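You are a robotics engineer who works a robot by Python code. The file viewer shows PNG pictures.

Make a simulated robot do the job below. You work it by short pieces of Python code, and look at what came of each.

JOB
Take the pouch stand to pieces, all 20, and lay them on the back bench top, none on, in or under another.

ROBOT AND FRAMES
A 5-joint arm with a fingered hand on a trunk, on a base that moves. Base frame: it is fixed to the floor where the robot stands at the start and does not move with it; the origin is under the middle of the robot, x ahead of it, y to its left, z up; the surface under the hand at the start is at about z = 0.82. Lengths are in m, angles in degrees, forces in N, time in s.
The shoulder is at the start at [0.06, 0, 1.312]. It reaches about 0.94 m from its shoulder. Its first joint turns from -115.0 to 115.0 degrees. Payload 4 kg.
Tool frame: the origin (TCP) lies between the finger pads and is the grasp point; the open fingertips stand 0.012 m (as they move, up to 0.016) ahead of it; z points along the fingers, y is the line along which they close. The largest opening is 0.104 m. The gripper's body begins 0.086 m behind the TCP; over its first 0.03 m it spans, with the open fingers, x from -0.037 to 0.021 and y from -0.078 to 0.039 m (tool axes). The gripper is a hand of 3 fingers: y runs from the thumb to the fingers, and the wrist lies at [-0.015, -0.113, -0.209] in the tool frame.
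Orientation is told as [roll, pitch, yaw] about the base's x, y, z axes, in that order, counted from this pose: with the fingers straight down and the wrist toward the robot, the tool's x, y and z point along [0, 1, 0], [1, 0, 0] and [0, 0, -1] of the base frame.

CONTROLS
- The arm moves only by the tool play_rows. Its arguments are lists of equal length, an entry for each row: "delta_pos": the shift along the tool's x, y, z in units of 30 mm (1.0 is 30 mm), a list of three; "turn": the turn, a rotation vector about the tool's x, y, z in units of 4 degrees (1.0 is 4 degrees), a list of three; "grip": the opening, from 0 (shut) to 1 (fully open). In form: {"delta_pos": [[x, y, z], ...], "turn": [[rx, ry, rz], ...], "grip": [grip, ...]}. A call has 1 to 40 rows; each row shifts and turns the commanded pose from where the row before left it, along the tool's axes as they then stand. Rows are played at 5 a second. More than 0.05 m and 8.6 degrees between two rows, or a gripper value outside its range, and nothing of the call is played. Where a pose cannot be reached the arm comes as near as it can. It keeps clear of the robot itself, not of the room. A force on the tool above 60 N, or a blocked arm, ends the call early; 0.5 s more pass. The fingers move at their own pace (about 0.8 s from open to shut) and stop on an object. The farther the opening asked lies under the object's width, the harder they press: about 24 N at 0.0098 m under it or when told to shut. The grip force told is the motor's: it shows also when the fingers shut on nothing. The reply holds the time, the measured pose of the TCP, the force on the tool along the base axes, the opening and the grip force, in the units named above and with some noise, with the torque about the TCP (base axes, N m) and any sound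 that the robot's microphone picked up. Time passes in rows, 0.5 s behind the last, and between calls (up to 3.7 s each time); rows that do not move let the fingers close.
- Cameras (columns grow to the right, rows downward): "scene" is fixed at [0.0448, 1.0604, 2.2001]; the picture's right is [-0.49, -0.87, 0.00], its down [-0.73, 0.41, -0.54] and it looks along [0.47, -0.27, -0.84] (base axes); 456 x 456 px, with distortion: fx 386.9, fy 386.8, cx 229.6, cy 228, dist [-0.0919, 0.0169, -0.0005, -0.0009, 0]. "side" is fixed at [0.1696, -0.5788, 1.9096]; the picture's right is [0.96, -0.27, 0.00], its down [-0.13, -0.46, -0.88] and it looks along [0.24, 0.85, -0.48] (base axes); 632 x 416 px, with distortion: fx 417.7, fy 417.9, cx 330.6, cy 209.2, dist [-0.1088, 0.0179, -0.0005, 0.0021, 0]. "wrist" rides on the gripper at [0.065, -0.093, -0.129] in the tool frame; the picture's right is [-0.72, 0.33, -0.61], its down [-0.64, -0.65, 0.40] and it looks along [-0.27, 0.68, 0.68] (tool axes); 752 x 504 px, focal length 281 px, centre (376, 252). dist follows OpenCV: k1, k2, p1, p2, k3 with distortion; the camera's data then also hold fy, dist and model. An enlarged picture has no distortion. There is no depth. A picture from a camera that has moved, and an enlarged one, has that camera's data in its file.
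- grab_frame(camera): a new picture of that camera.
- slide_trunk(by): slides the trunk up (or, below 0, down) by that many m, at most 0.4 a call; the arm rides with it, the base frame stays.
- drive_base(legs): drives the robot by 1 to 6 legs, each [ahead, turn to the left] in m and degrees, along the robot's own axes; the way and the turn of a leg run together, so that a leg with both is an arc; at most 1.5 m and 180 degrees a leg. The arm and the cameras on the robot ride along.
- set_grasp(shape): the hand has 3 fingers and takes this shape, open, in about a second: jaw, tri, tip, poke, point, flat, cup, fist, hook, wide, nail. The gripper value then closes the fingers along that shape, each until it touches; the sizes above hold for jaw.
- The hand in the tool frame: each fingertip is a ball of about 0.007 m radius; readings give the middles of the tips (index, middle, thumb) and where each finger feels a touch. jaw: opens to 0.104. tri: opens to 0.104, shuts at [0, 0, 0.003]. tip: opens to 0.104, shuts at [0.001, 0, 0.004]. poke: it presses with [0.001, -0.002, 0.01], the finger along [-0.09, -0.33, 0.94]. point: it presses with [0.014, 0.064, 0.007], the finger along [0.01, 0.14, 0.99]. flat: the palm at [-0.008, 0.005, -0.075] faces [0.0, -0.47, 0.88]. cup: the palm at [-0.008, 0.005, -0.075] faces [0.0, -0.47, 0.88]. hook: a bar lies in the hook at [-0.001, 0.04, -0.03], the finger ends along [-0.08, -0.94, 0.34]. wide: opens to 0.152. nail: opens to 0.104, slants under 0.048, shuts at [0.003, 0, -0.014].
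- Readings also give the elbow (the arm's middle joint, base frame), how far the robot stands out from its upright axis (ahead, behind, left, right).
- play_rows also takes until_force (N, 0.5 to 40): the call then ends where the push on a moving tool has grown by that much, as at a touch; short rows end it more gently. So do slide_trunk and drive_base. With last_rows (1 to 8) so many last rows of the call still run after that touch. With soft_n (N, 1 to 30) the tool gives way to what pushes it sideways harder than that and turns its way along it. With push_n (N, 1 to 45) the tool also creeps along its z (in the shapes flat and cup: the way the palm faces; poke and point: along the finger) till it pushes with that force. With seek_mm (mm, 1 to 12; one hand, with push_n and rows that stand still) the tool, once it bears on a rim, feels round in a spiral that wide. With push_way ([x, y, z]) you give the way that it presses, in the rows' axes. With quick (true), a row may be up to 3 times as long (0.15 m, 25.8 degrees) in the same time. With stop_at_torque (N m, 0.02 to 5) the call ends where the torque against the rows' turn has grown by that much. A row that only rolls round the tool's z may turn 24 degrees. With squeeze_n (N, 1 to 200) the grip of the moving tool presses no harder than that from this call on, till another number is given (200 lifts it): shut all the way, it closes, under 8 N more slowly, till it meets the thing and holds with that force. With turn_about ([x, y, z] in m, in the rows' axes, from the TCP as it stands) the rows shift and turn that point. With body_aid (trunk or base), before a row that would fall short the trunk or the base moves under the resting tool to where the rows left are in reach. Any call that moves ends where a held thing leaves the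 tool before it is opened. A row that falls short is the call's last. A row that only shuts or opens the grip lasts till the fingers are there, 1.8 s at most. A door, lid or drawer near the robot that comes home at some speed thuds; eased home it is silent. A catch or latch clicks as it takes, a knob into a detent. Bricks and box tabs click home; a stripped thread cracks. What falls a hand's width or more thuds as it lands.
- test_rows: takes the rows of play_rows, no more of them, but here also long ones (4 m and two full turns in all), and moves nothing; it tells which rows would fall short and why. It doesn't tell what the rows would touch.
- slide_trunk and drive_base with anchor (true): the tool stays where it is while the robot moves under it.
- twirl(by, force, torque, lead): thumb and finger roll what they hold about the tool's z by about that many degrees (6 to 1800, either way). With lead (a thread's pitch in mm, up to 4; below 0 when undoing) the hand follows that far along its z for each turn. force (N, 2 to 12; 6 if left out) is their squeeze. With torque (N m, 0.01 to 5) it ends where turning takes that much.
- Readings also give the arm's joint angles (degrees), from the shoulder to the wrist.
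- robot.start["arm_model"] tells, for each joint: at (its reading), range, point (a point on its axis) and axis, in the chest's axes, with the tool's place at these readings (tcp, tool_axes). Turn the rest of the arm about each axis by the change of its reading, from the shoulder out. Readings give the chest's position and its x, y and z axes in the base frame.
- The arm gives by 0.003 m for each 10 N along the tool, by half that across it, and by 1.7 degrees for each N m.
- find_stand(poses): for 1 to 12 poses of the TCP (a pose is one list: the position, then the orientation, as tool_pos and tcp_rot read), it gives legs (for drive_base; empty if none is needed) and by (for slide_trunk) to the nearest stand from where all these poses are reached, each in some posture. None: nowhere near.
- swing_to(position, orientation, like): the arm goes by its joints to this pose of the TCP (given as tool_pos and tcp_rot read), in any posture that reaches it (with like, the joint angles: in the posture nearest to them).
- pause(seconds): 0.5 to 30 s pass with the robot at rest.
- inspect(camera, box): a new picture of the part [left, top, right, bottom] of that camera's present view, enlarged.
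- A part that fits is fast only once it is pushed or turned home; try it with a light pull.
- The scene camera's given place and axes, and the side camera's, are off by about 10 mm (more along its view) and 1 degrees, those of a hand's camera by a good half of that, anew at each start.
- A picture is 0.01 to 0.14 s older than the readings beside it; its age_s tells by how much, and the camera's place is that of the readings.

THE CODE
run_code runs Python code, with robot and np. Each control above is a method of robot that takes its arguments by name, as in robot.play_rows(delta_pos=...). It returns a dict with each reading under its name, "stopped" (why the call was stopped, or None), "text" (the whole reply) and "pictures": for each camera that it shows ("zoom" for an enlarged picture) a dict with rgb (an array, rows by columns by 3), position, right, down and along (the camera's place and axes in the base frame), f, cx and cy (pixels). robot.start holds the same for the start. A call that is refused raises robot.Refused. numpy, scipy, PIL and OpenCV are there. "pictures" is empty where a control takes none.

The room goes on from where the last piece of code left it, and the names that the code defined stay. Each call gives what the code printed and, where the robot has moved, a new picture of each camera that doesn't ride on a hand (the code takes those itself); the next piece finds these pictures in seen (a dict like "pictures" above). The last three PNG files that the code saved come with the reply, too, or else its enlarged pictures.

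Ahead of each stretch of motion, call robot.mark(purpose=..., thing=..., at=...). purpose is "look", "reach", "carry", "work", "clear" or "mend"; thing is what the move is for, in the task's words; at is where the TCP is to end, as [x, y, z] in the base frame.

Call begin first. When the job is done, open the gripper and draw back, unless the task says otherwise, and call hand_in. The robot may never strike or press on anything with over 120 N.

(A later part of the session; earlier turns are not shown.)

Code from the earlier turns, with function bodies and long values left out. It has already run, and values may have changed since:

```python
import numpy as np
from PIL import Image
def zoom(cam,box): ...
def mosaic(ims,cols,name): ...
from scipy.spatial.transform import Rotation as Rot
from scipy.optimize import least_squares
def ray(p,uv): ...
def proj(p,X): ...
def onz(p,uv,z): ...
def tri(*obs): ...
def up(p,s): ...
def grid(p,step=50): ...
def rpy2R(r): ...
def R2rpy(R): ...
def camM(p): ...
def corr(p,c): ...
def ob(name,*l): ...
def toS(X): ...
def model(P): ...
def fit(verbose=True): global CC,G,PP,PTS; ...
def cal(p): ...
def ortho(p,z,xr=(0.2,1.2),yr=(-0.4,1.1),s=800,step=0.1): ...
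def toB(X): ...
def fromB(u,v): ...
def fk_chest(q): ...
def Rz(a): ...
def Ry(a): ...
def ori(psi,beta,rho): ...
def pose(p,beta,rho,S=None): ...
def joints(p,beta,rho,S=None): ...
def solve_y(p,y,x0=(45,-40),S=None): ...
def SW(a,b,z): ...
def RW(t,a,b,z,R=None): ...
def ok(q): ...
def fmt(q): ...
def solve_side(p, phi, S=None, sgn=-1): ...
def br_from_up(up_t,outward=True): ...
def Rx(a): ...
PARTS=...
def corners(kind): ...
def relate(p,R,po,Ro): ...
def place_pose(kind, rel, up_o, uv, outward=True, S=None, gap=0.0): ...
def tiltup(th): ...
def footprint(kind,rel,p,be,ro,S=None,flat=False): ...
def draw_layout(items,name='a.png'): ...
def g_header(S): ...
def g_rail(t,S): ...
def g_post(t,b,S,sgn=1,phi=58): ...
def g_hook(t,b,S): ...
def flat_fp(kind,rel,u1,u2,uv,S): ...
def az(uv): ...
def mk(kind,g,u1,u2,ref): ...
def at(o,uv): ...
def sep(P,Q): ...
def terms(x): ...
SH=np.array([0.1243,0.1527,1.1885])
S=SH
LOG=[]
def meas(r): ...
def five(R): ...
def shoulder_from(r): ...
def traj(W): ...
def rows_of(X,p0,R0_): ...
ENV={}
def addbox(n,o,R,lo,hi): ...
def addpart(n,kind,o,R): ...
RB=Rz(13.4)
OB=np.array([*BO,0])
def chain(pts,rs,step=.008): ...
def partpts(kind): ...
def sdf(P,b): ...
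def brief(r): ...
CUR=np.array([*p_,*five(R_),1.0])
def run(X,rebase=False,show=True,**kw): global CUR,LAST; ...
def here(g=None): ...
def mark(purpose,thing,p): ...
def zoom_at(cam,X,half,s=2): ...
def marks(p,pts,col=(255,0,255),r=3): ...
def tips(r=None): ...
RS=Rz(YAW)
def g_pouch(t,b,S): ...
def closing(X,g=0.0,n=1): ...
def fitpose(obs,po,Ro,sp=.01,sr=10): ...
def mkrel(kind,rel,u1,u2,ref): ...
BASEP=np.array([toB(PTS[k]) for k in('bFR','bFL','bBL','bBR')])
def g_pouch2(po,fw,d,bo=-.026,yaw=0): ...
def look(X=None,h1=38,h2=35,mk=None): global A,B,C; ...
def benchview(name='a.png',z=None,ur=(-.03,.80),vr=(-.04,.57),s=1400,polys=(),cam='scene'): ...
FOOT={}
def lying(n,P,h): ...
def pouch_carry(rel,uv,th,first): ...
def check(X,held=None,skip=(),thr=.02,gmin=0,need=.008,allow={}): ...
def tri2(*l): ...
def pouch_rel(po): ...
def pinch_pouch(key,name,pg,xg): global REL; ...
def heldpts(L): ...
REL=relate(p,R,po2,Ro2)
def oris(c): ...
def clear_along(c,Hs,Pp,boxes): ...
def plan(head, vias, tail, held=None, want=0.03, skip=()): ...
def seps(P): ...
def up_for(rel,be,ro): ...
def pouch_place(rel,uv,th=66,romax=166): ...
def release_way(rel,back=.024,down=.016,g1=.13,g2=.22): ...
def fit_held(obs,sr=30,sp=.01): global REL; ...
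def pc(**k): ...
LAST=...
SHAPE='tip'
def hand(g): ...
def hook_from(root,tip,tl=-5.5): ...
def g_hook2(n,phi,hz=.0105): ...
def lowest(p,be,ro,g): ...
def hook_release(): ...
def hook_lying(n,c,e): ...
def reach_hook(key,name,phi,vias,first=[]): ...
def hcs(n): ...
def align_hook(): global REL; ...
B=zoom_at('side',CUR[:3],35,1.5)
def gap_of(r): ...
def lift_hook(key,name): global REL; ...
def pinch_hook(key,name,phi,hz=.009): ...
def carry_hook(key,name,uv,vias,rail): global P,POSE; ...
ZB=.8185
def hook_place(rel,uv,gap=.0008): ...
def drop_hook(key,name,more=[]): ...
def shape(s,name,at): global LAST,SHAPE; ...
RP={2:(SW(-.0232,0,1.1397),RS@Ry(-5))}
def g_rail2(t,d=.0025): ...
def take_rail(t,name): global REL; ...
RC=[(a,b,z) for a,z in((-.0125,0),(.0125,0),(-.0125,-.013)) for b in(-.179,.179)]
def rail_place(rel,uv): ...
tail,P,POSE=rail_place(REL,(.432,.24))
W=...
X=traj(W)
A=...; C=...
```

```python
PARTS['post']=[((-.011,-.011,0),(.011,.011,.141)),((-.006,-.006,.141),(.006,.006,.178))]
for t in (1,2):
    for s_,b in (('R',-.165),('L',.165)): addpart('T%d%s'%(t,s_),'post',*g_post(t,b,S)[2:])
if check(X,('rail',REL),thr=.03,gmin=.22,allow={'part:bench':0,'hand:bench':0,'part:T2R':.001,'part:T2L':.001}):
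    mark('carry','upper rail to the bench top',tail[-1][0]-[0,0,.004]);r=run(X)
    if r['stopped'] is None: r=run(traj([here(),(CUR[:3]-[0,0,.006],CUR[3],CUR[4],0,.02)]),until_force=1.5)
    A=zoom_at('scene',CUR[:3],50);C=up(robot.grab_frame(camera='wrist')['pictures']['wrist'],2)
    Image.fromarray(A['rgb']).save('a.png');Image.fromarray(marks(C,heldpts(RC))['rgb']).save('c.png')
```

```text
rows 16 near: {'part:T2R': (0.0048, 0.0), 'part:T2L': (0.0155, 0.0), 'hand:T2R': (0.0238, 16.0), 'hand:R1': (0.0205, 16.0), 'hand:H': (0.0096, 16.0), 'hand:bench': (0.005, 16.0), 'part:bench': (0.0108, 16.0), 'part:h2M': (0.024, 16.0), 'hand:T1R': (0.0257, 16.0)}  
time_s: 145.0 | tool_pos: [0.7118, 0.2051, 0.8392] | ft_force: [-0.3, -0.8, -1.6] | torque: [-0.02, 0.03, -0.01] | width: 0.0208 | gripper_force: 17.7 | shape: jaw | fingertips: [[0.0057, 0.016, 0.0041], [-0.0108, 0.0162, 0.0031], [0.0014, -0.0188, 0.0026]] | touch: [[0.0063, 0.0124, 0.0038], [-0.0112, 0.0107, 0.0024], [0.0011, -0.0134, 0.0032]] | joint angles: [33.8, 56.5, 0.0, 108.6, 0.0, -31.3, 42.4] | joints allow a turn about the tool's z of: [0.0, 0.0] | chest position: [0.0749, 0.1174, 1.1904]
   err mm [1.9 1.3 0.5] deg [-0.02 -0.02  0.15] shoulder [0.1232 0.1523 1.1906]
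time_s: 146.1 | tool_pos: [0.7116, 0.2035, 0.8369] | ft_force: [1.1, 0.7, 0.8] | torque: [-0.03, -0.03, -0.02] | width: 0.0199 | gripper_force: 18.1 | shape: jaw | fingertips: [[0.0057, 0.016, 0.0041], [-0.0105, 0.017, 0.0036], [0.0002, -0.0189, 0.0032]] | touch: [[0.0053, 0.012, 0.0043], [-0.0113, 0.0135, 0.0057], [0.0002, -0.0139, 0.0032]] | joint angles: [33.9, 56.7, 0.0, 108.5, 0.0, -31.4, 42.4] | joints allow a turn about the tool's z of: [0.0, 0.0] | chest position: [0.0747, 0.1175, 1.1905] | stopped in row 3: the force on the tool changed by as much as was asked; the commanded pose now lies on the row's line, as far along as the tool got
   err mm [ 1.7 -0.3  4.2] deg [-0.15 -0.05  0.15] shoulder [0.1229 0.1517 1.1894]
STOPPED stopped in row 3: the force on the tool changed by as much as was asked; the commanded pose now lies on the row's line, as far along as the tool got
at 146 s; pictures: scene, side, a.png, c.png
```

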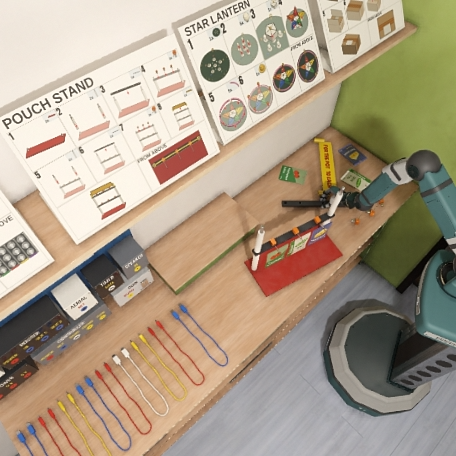

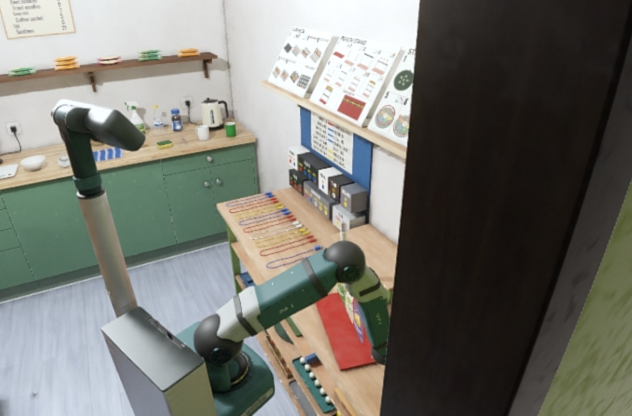

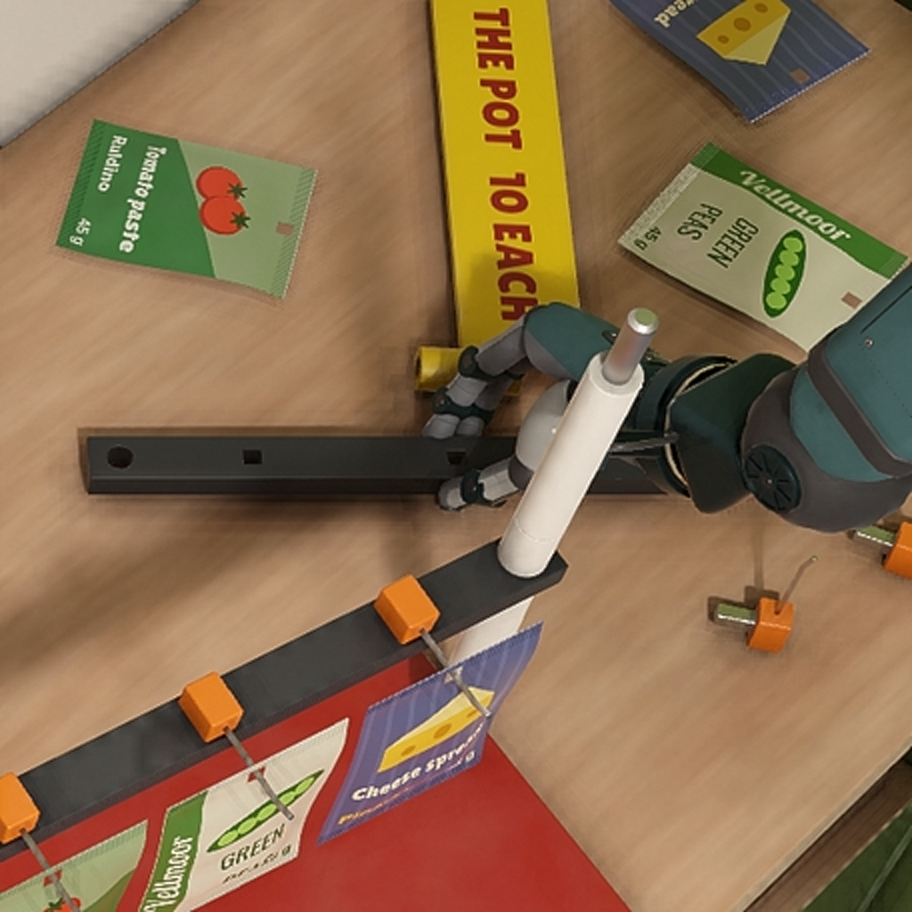

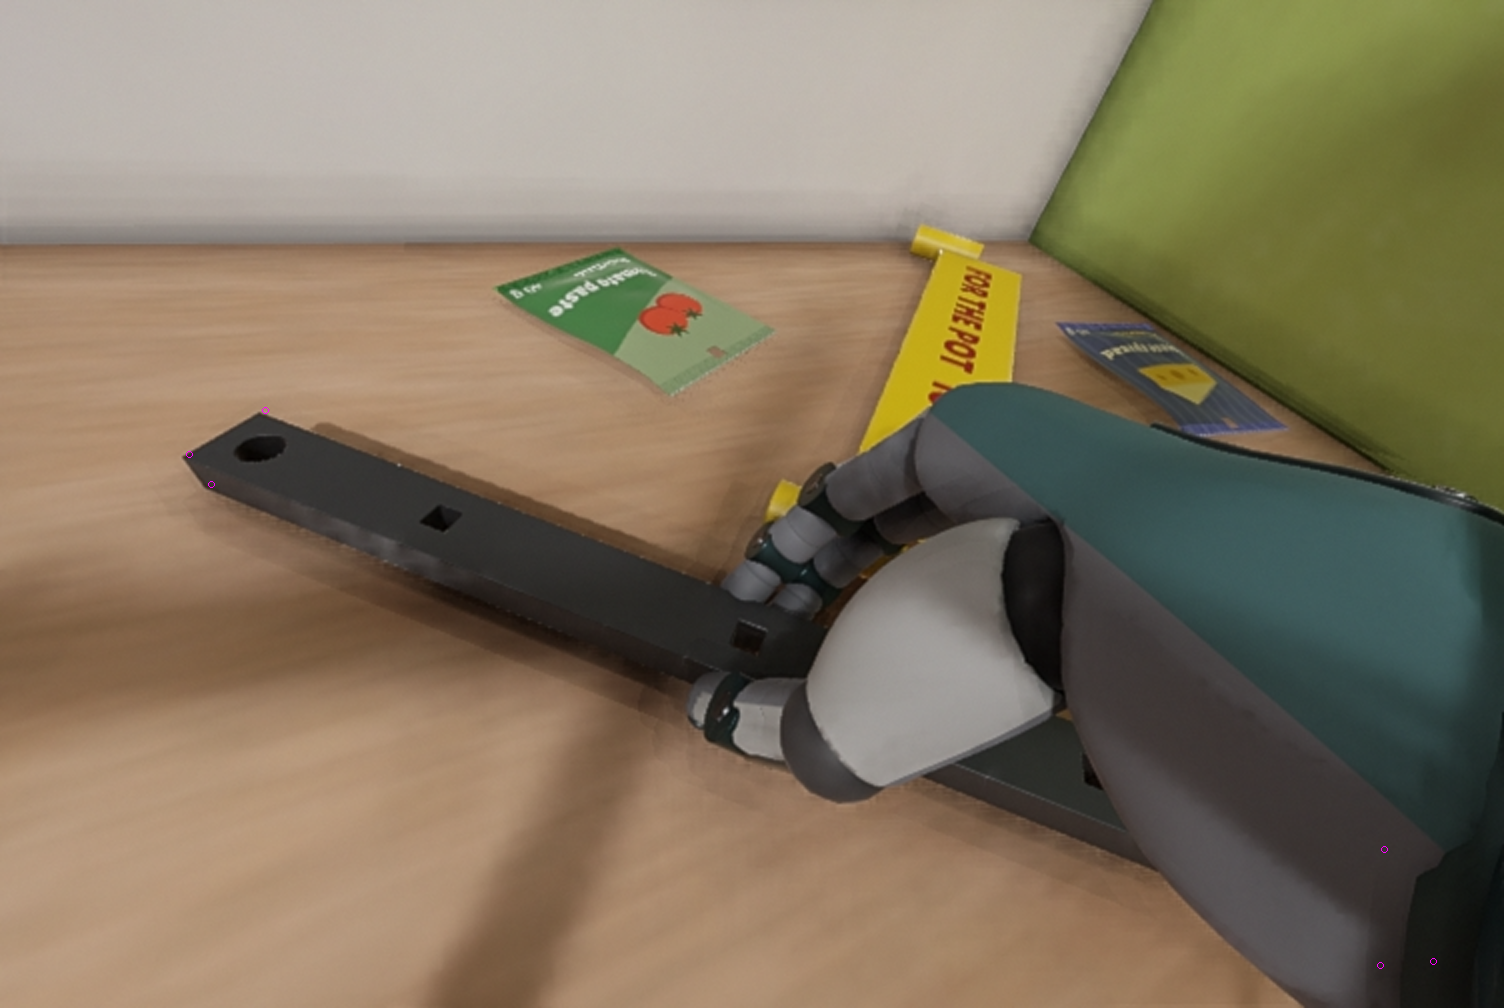

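```python
CUR=np.array([*(LOG[-1][0][:2]+[.001,.0005]),.8366,*LOG[-1][0][3:]]);ZB=.8195
ENV.pop('bench');addbox('bench',OB,RB,(0,0,0),(.542,2,ZB))
def drop_rail(key,name,more=[]):
    addpart(key,'rail',*POSE);FOOT[key]=P;p=CUR[:3].copy();be,ro=CUR[3:5]
    X=traj([here(.2),(p+[0,0,.001],be,ro,.32,.02),(p+[0,0,.03],be,ro,.35,.1),(p+[-.01,-.03,.08],be,ro+4,.42,.2)]+more)
    if not check(X,allow={'hand:bench':0,'hand:'+key:-.004,'hand:H':.004}): return False
    mark('clear',name,X[-1,:3]);return run(X)['stopped'] is None
drop_rail('R2','upper rail')
A=up(zoom('scene',[245,185,350,290]),2);B=up(zoom('side',[300,215,420,370]),3)
Image.fromarray(grid(A)).save('a.png');Image.fromarray(grid(B)).save('b.png')
```

```text
rows 6 near: {'hand:H': (0.0072, 1.3), 'hand:bench': (0.0014, 0.0), 'hand:R2': (-0.0015, 0.0)}  
time_s: 148.1 | tool_pos: [0.702, 0.1748, 0.918] | ft_force: [-0.1, 0.2, 0.0] | torque: [-0.01, 0.02, 0.0] | width: 0.0431 | gripper_force: 0.1 | shape: jaw | fingertips: [[0.0062, 0.0299, 0.0035], [-0.0116, 0.0289, 0.0039], [-0.0002, -0.0289, 0.0036]] | joint angles: [36.9, 43.4, 0.0, 116.5, 0.0, -26.2, 46.7] | joints allow a turn about the tool's z of: [0.0, 0.0] | chest position: [0.0747, 0.1173, 1.1904]
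   err mm [1.1 0.5 1.4] deg [ 0.26  0.01 -0.1 ] shoulder [0.1228 0.1525 1.1894]
at 148 s; pictures: scene, side, a.png, b.png
```

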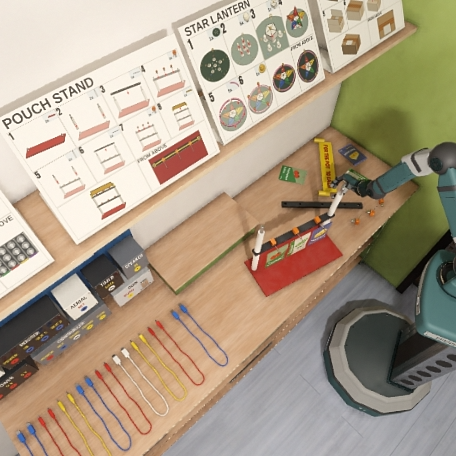

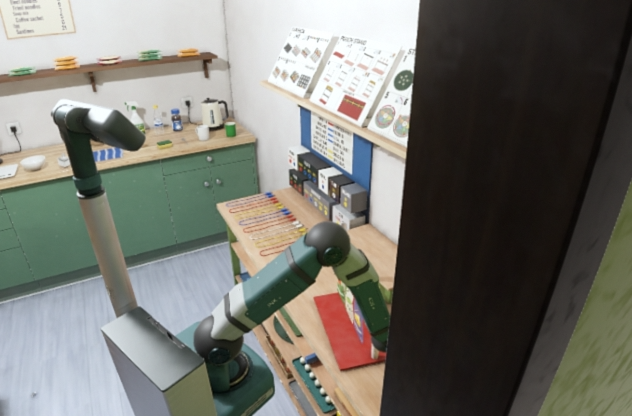

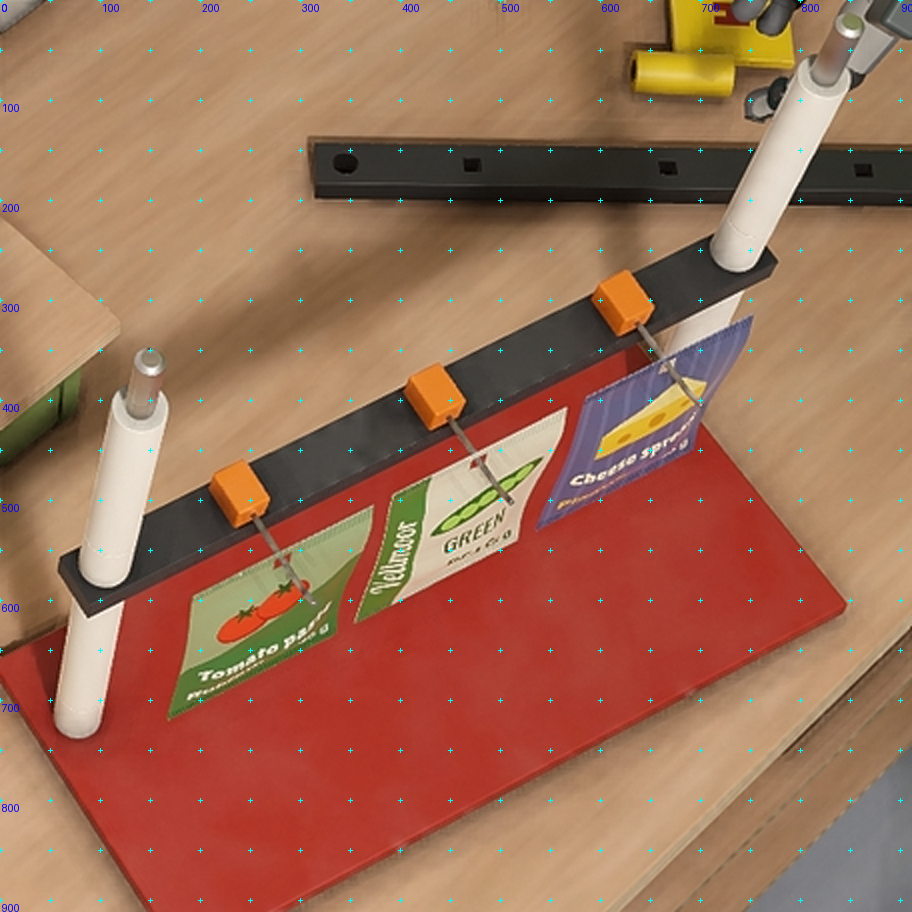

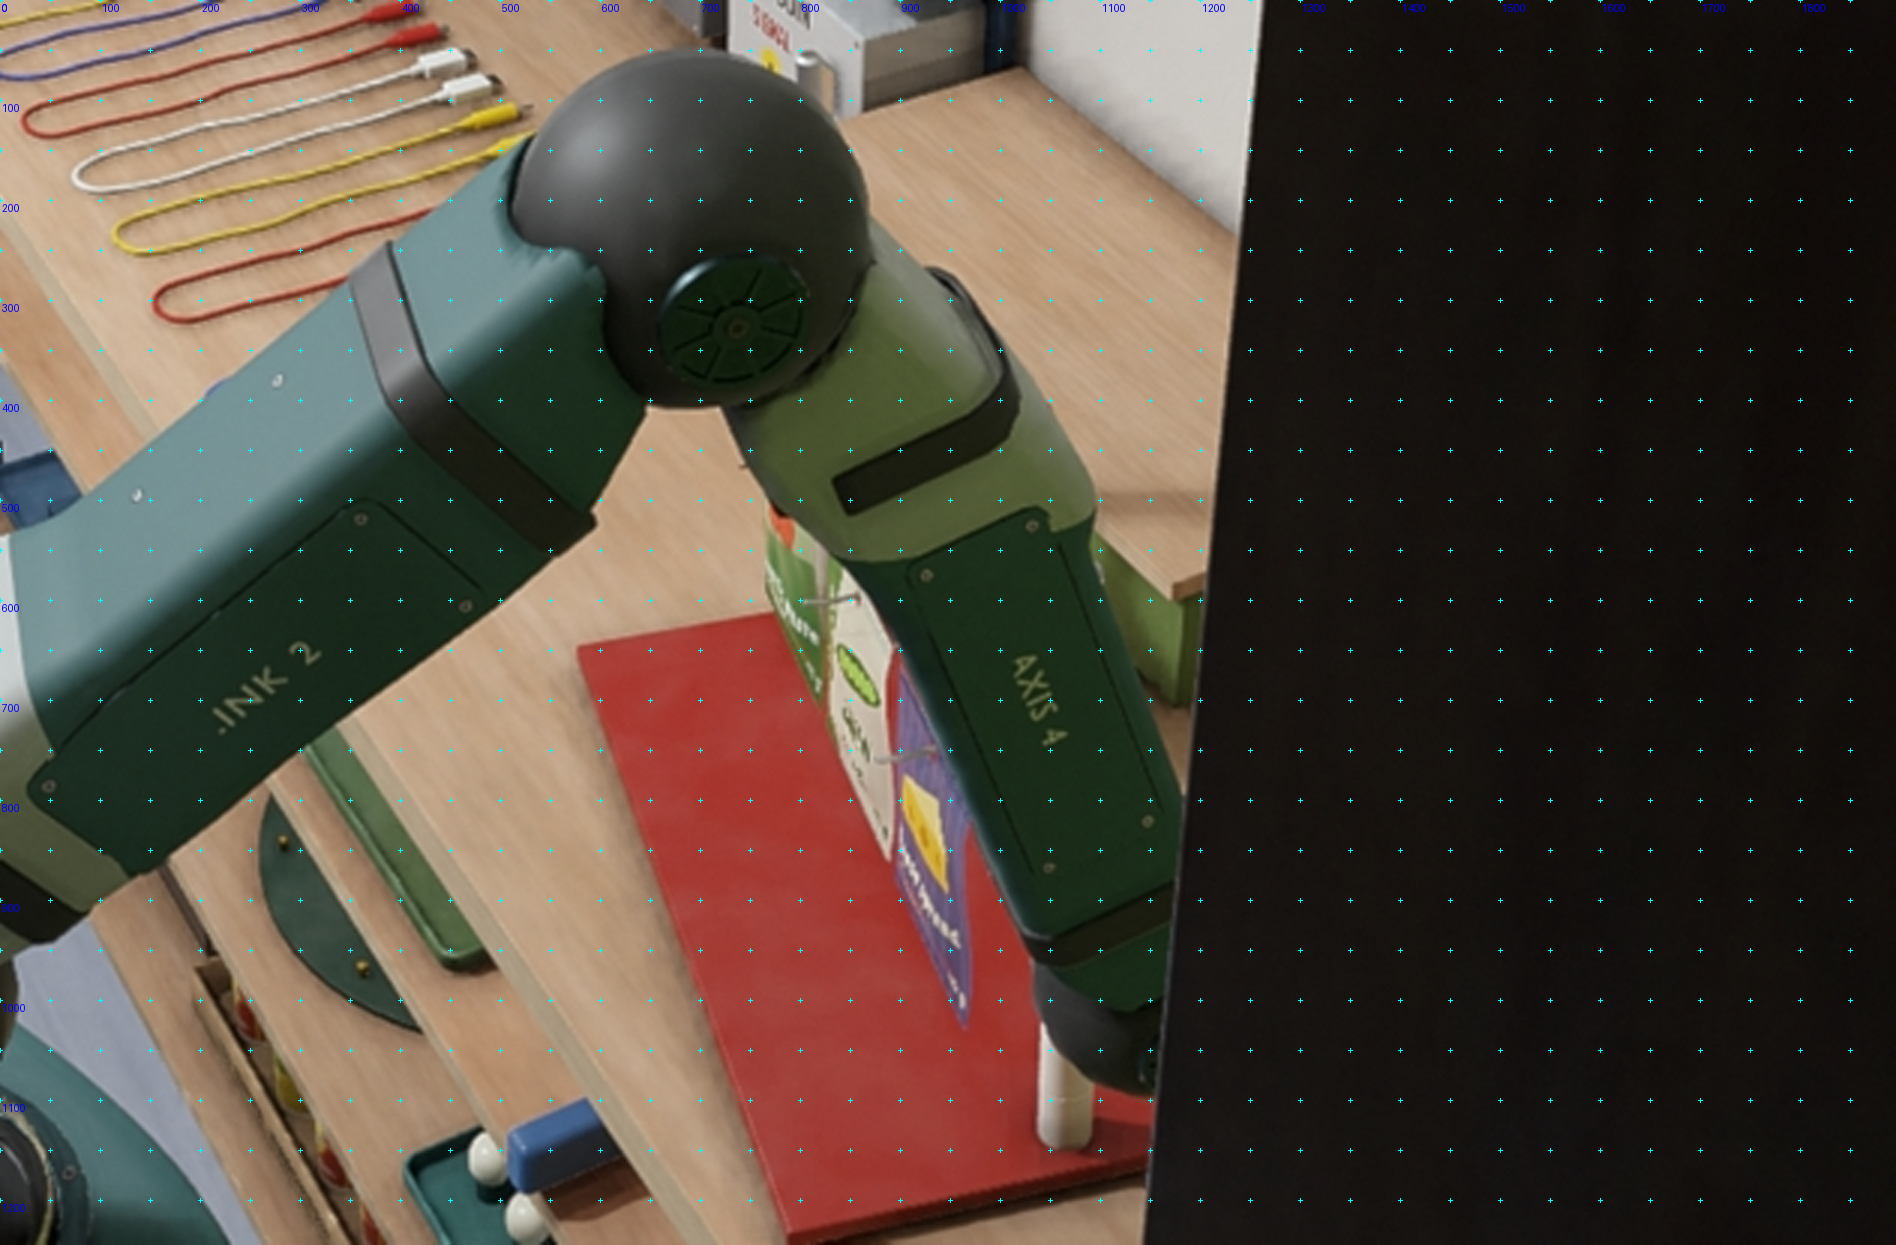

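```python
TP={}
def post_from(bot,top):
    d=top-bot;d/=np.linalg.norm(d);return bot,Rot.align_vectors([d],[[0,0,1]])[0].as_matrix()
for n,tp,bt in (('T2L',(149,359),(104,563)),('T2R',(852,23),(737,247))):
    a,b=onz(cal(A),bt,.9856),onz(cal(A),tp,1.1635);TP[n]=post_from(a,b);addpart(n,'post',*TP[n]);print(n,toS(a),toS(b))
def g_post2(n,phi,h=.095):
    po,Ro=TP[n];ax=Ro[:,2];c=po+ax*h;p=c.copy()
    for _ in range(3):
        x=least_squares(lambda x:[pose(p,*x)[0][:,1]@ax,pose(p,*x)[0][:,2]@ax+np.cos(np.radians(phi))],(60,65)).x;R,_=pose(p,*x)
        p=c-R@[-.0015,0,.003]
    return p,x
for n in ('T2R','T2L'):
    for phi in (50,55,60,68):
        p,x=g_post2(n,phi);print(n,phi,x.round(),fmt(joints(p,*x)[0]),fmt(joints(p+[-.003,0,.035],*x)[0]),fmt(joints(p-pose(p,*x)[0][:,2]*.03,*x)[0]))
```

```text
T2L [-0.0106  0.1644  0.9856] [-0.0229  0.165   1.1635]
T2R [-0.0088 -0.1677  0.9856] [-0.0224 -0.1653  1.1635]
T2R 50 [63. 61.] [ 22  13 147 -43  61] !!! [ 22   5 147 -35  61] !!! [ 24   7 150 -40  61] !!!
T2R 55 [67. 65.] [ 22  15 148 -51  65] !!! [ 22   7 149 -43  65] !!! [ 24  10 152 -48  65] !!!
T2R 60 [70. 69.] [ 22  19 149 -58  69] !!! [ 22  10 150 -51  69] !!! [ 24  13 153 -57  69] !!!
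T2R 68 [77. 74.] [ 22  25 150 -71  74] !!! [ 22  16 151 -64  74] !!! [ 24  21 154 -72  74] !!!
T2L 50 [62. 60.] [ -7  32 111 -24  60] [ -7  28 111 -20  60] [ -6  28 114 -23  60]
T2L 55 [65. 64.] [ -7  33 112 -31  64] [ -7  28 113 -26  64] [ -6  29 116 -30  64]
T2L 60 [69. 68.] [ -7  35 114 -37  68] [ -7  30 114 -33  68] [ -6  30 118 -38  68]
T2L 68 [75. 73.] [ -7  38 115 -48  73] [ -7  32 116 -44  73] [ -6  34 120 -49  73]
at 148 s; pictures: none, as the robot has not moved
```

```python
def ok(q): return q is not None and -16.5<q[1]<150 and 14<q[3]<146 and abs(q[5])<112 and abs(q[6])<170 and abs(q[0])<110
for phi in (36,40,44):
    for h in (.095,.11):
        p,x=g_post2('T2R',phi,h);print(phi,h,x.round(),fmt(joints(p,*x)[0]),fmt(joints(p+[-.003,0,.035],*x)[0]))
pg,xg=g_post2('T2R',42,.105);Rg,_=pose(pg,*xg);tg=np.cross([0,0,1],(pg-SH)*[1,1,0]);tg/=np.linalg.norm(tg)
pre=pg-Rg[:,2]*.012-tg*.008+[0,0,.006]
W=plan([here()],[(np.array([.66,.19,1.04]),42,50,.55,.25)],[(pg-Rg[:,2]*.035-tg*.018+[0,0,.006],xg[0]-7,xg[1],.58,.2),(pre,xg[0]-2,xg[1],.55,.08)]);X=traj(W)
if check(X,thr=.025,allow={'hand:T2R':.006}):
    mark('reach','upper right post',pg);r=run(X)
    pa=lambda n:[TP[n][0]+TP[n][1][:,2]*h for h in (0,.025,.105,.141,.178)]
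    look(h1=38,h2=40,mk=pa('T2R')+list(tips()))
```

```text
36 0.095 [54. 48.] [ 22   8 142 -24  48] [ 22   2 141 -17  48]
36 0.11 [54. 48.] [ 22   5 141 -21  48] [ 22  -1 140 -14  48]
40 0.095 [56. 52.] [ 22   9 143 -29  52] [ 22   2 143 -22  52]
40 0.11 [56. 52.] [ 22   6 143 -26  52] [ 22   0 142 -18  52]
44 0.095 [59. 56.] [ 22  10 145 -34  56] [ 22   3 145 -27  56]
44 0.11 [59. 56.] [ 22   7 145 -31  56] [ 22   0 144 -24  56]
vias [([0.582, 0.233, 1.089], 50, 52)]
rows 10 near: {'hand:T2R': (0.0144, 10.0)}  
time_s: 150.5 | tool_pos: [0.578, 0.2861, 1.1094] | ft_force: [-0.4, -0.4, 1.4] | torque: [0.03, -0.01, -0.02] | width: 0.0578 | gripper_force: 0.1 | shape: jaw | fingertips: [[0.0065, 0.0361, 0.0044], [-0.0111, 0.0358, 0.004], [0.0004, -0.0377, 0.0022]] | joint angles: [23.7, 3.4, 0.0, 143.6, 0.0, -22.5, 54.0] | joints allow a turn about the tool's z of: [0.0, 0.0] | chest position: [0.0749, 0.1175, 1.1905]
   err mm [1.5 0.6 1.2] deg [0.01 0.26 0.12] shoulder [0.1245 0.1529 1.1903]
at 151 s; pictures: scene, side, a.png, b.png, c.png
```

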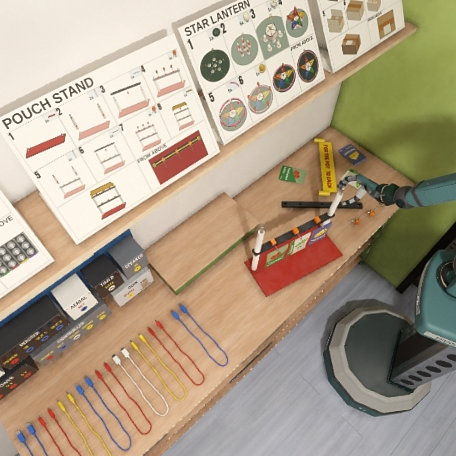

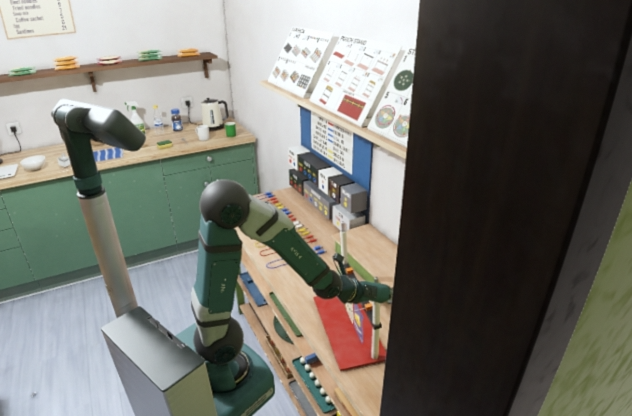

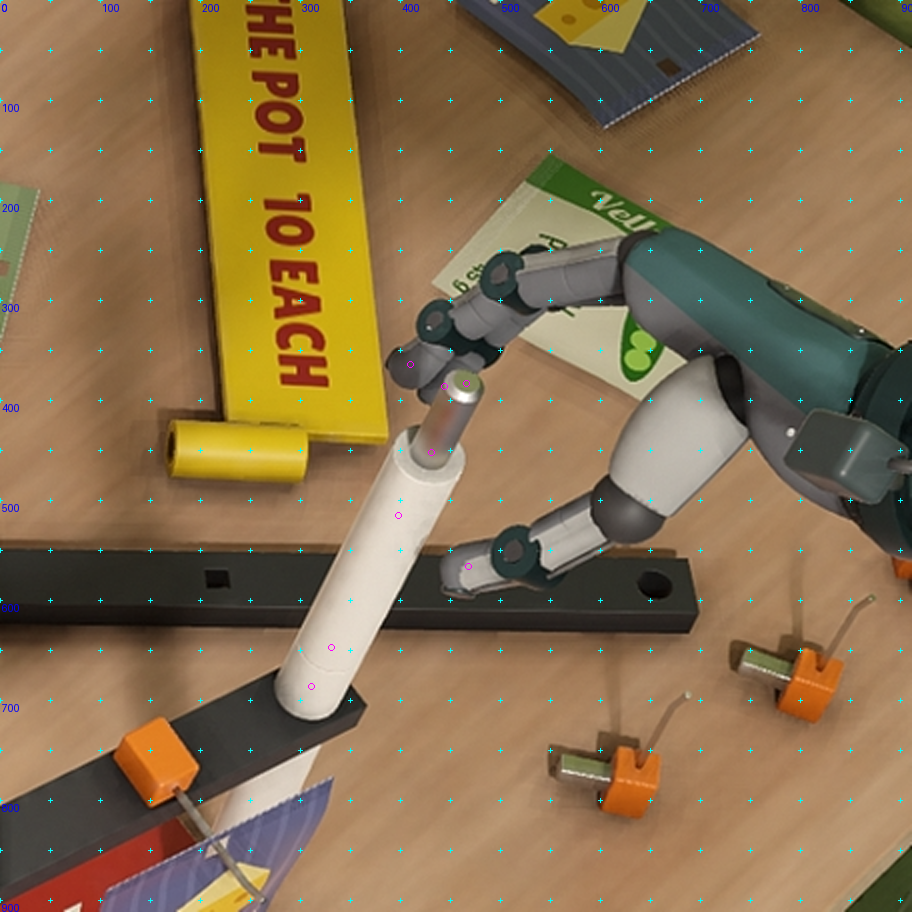

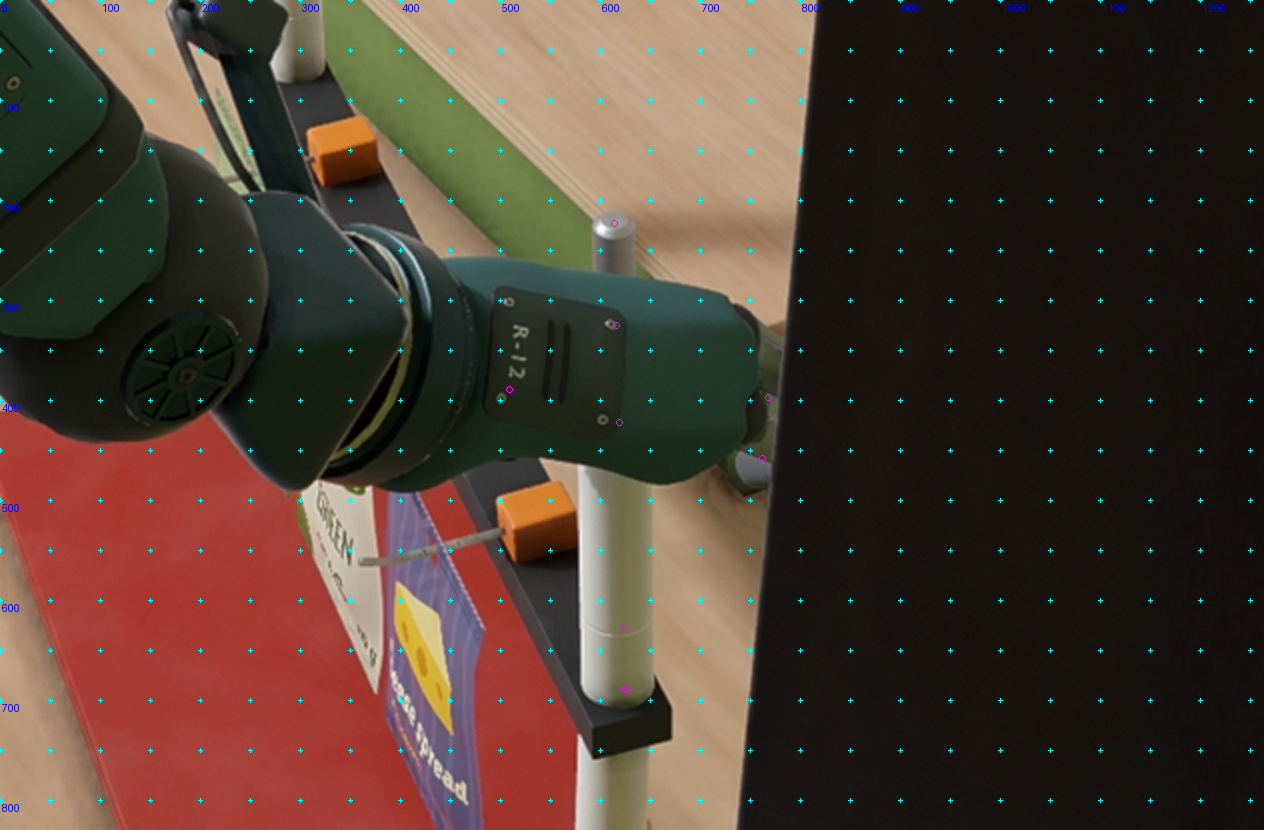

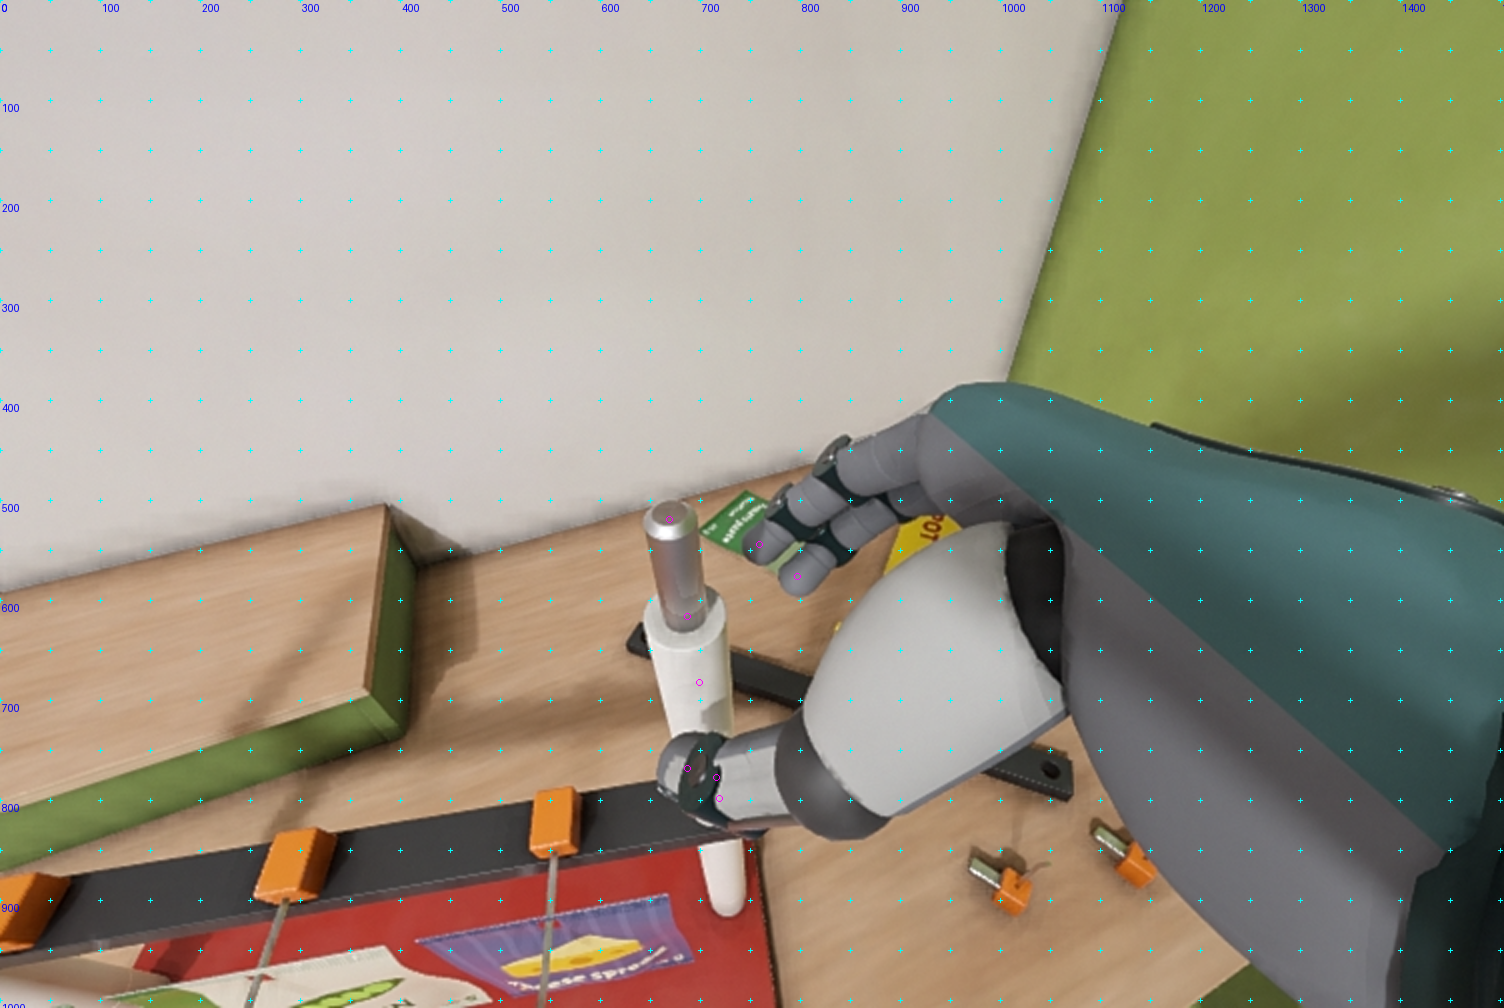

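```python
TP['T2R']=post_from(SW(-.0108,-.166,.9856),SW(-.0224,-.1653,1.1635))
def take_post(key,name,phi,h):
    global REL
    pg,xg=g_post2(key,phi,h);X=traj([here(),(pg,*xg,.42,.05)])
    if not check(X,thr=.012,need=0.003): return False
    mark('reach',name,pg);r=run(closing(X),squeeze_n=15)
    if r['stopped'] or not .014<r['width']<.026: return False
    REL=relate(CUR[:3],pose(CUR[:3],*CUR[3:5])[0],*TP[key]);ENV.pop(key)
    e=CUR[:3]+TP[key][1][:,2]*.034
    mark('work',name+': lift it off its peg',e);r=run(traj([here(),(e,CUR[3],CUR[4],0,.05)]),until_force=4);return r['stopped'] is None
print(take_post('T2R','upper right post',42,.105))
PA=[(0,0,h) for h in (0,.025,.141,.178)]
look(X=CUR[:3]-[0,0,.04],h1=42,h2=45,mk=heldpts(PA))
```

```text
rows 4 near: {'hand:T2R': (0.0064, 4.0)}  
time_s: 153.2 | tool_pos: [0.5786, 0.2999, 1.094] | ft_force: [0.7, -1.0, -0.5] | torque: [0.03, -0.01, 0.02] | width: 0.0143 | gripper_force: 10.6 | shape: jaw | fingertips: [[0.0068, 0.0101, 0.0039], [-0.0112, 0.0118, 0.0035], [0.0003, -0.0205, 0.0029]] | touch: [[0.0047, 0.0069, 0.0034], [-0.0097, 0.0068, 0.0047], [-0.0005, -0.0141, 0.0036]] | joint angles: [22.0, 7.3, 0.0, 144.0, 0.0, -28.6, 54.9] | joints allow a turn about the tool's z of: [0.0, 0.0] | chest position: [0.0747, 0.1174, 1.1905]
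   err mm [ 1.1 -0.2  0.4] deg [ 0.18 -0.16  0.12] shoulder [0.1234 0.1517 1.189 ]
time_s: 155.2 | tool_pos: [0.5751, 0.3002, 1.1279] | ft_force: [-0.4, 0.6, 0.7] | torque: [-0.01, 0.01, 0.01] | width: 0.0127 | gripper_force: 14.6 | shape: jaw | fingertips: [[0.0067, 0.0114, 0.0049], [-0.0101, 0.0126, 0.0043], [0.0008, -0.0178, 0.0036]] | touch: [[0.0055, 0.0071, 0.0031], [-0.0105, 0.0077, 0.0049], [0.0006, -0.0132, 0.0033]] | joint angles: [21.9, 1.0, 0.0, 143.4, 0.0, -21.7, 54.9] | joints allow a turn about the tool's z of: [0.0, 0.0] | chest position: [0.0749, 0.1175, 1.1904]
   err mm [-0.2 -0.   0.4] deg [ 0.18 -0.16  0.04] shoulder [0.1232 0.152  1.1897]
True
at 155 s; pictures: scene, side, a.png, b.png, c.png
```

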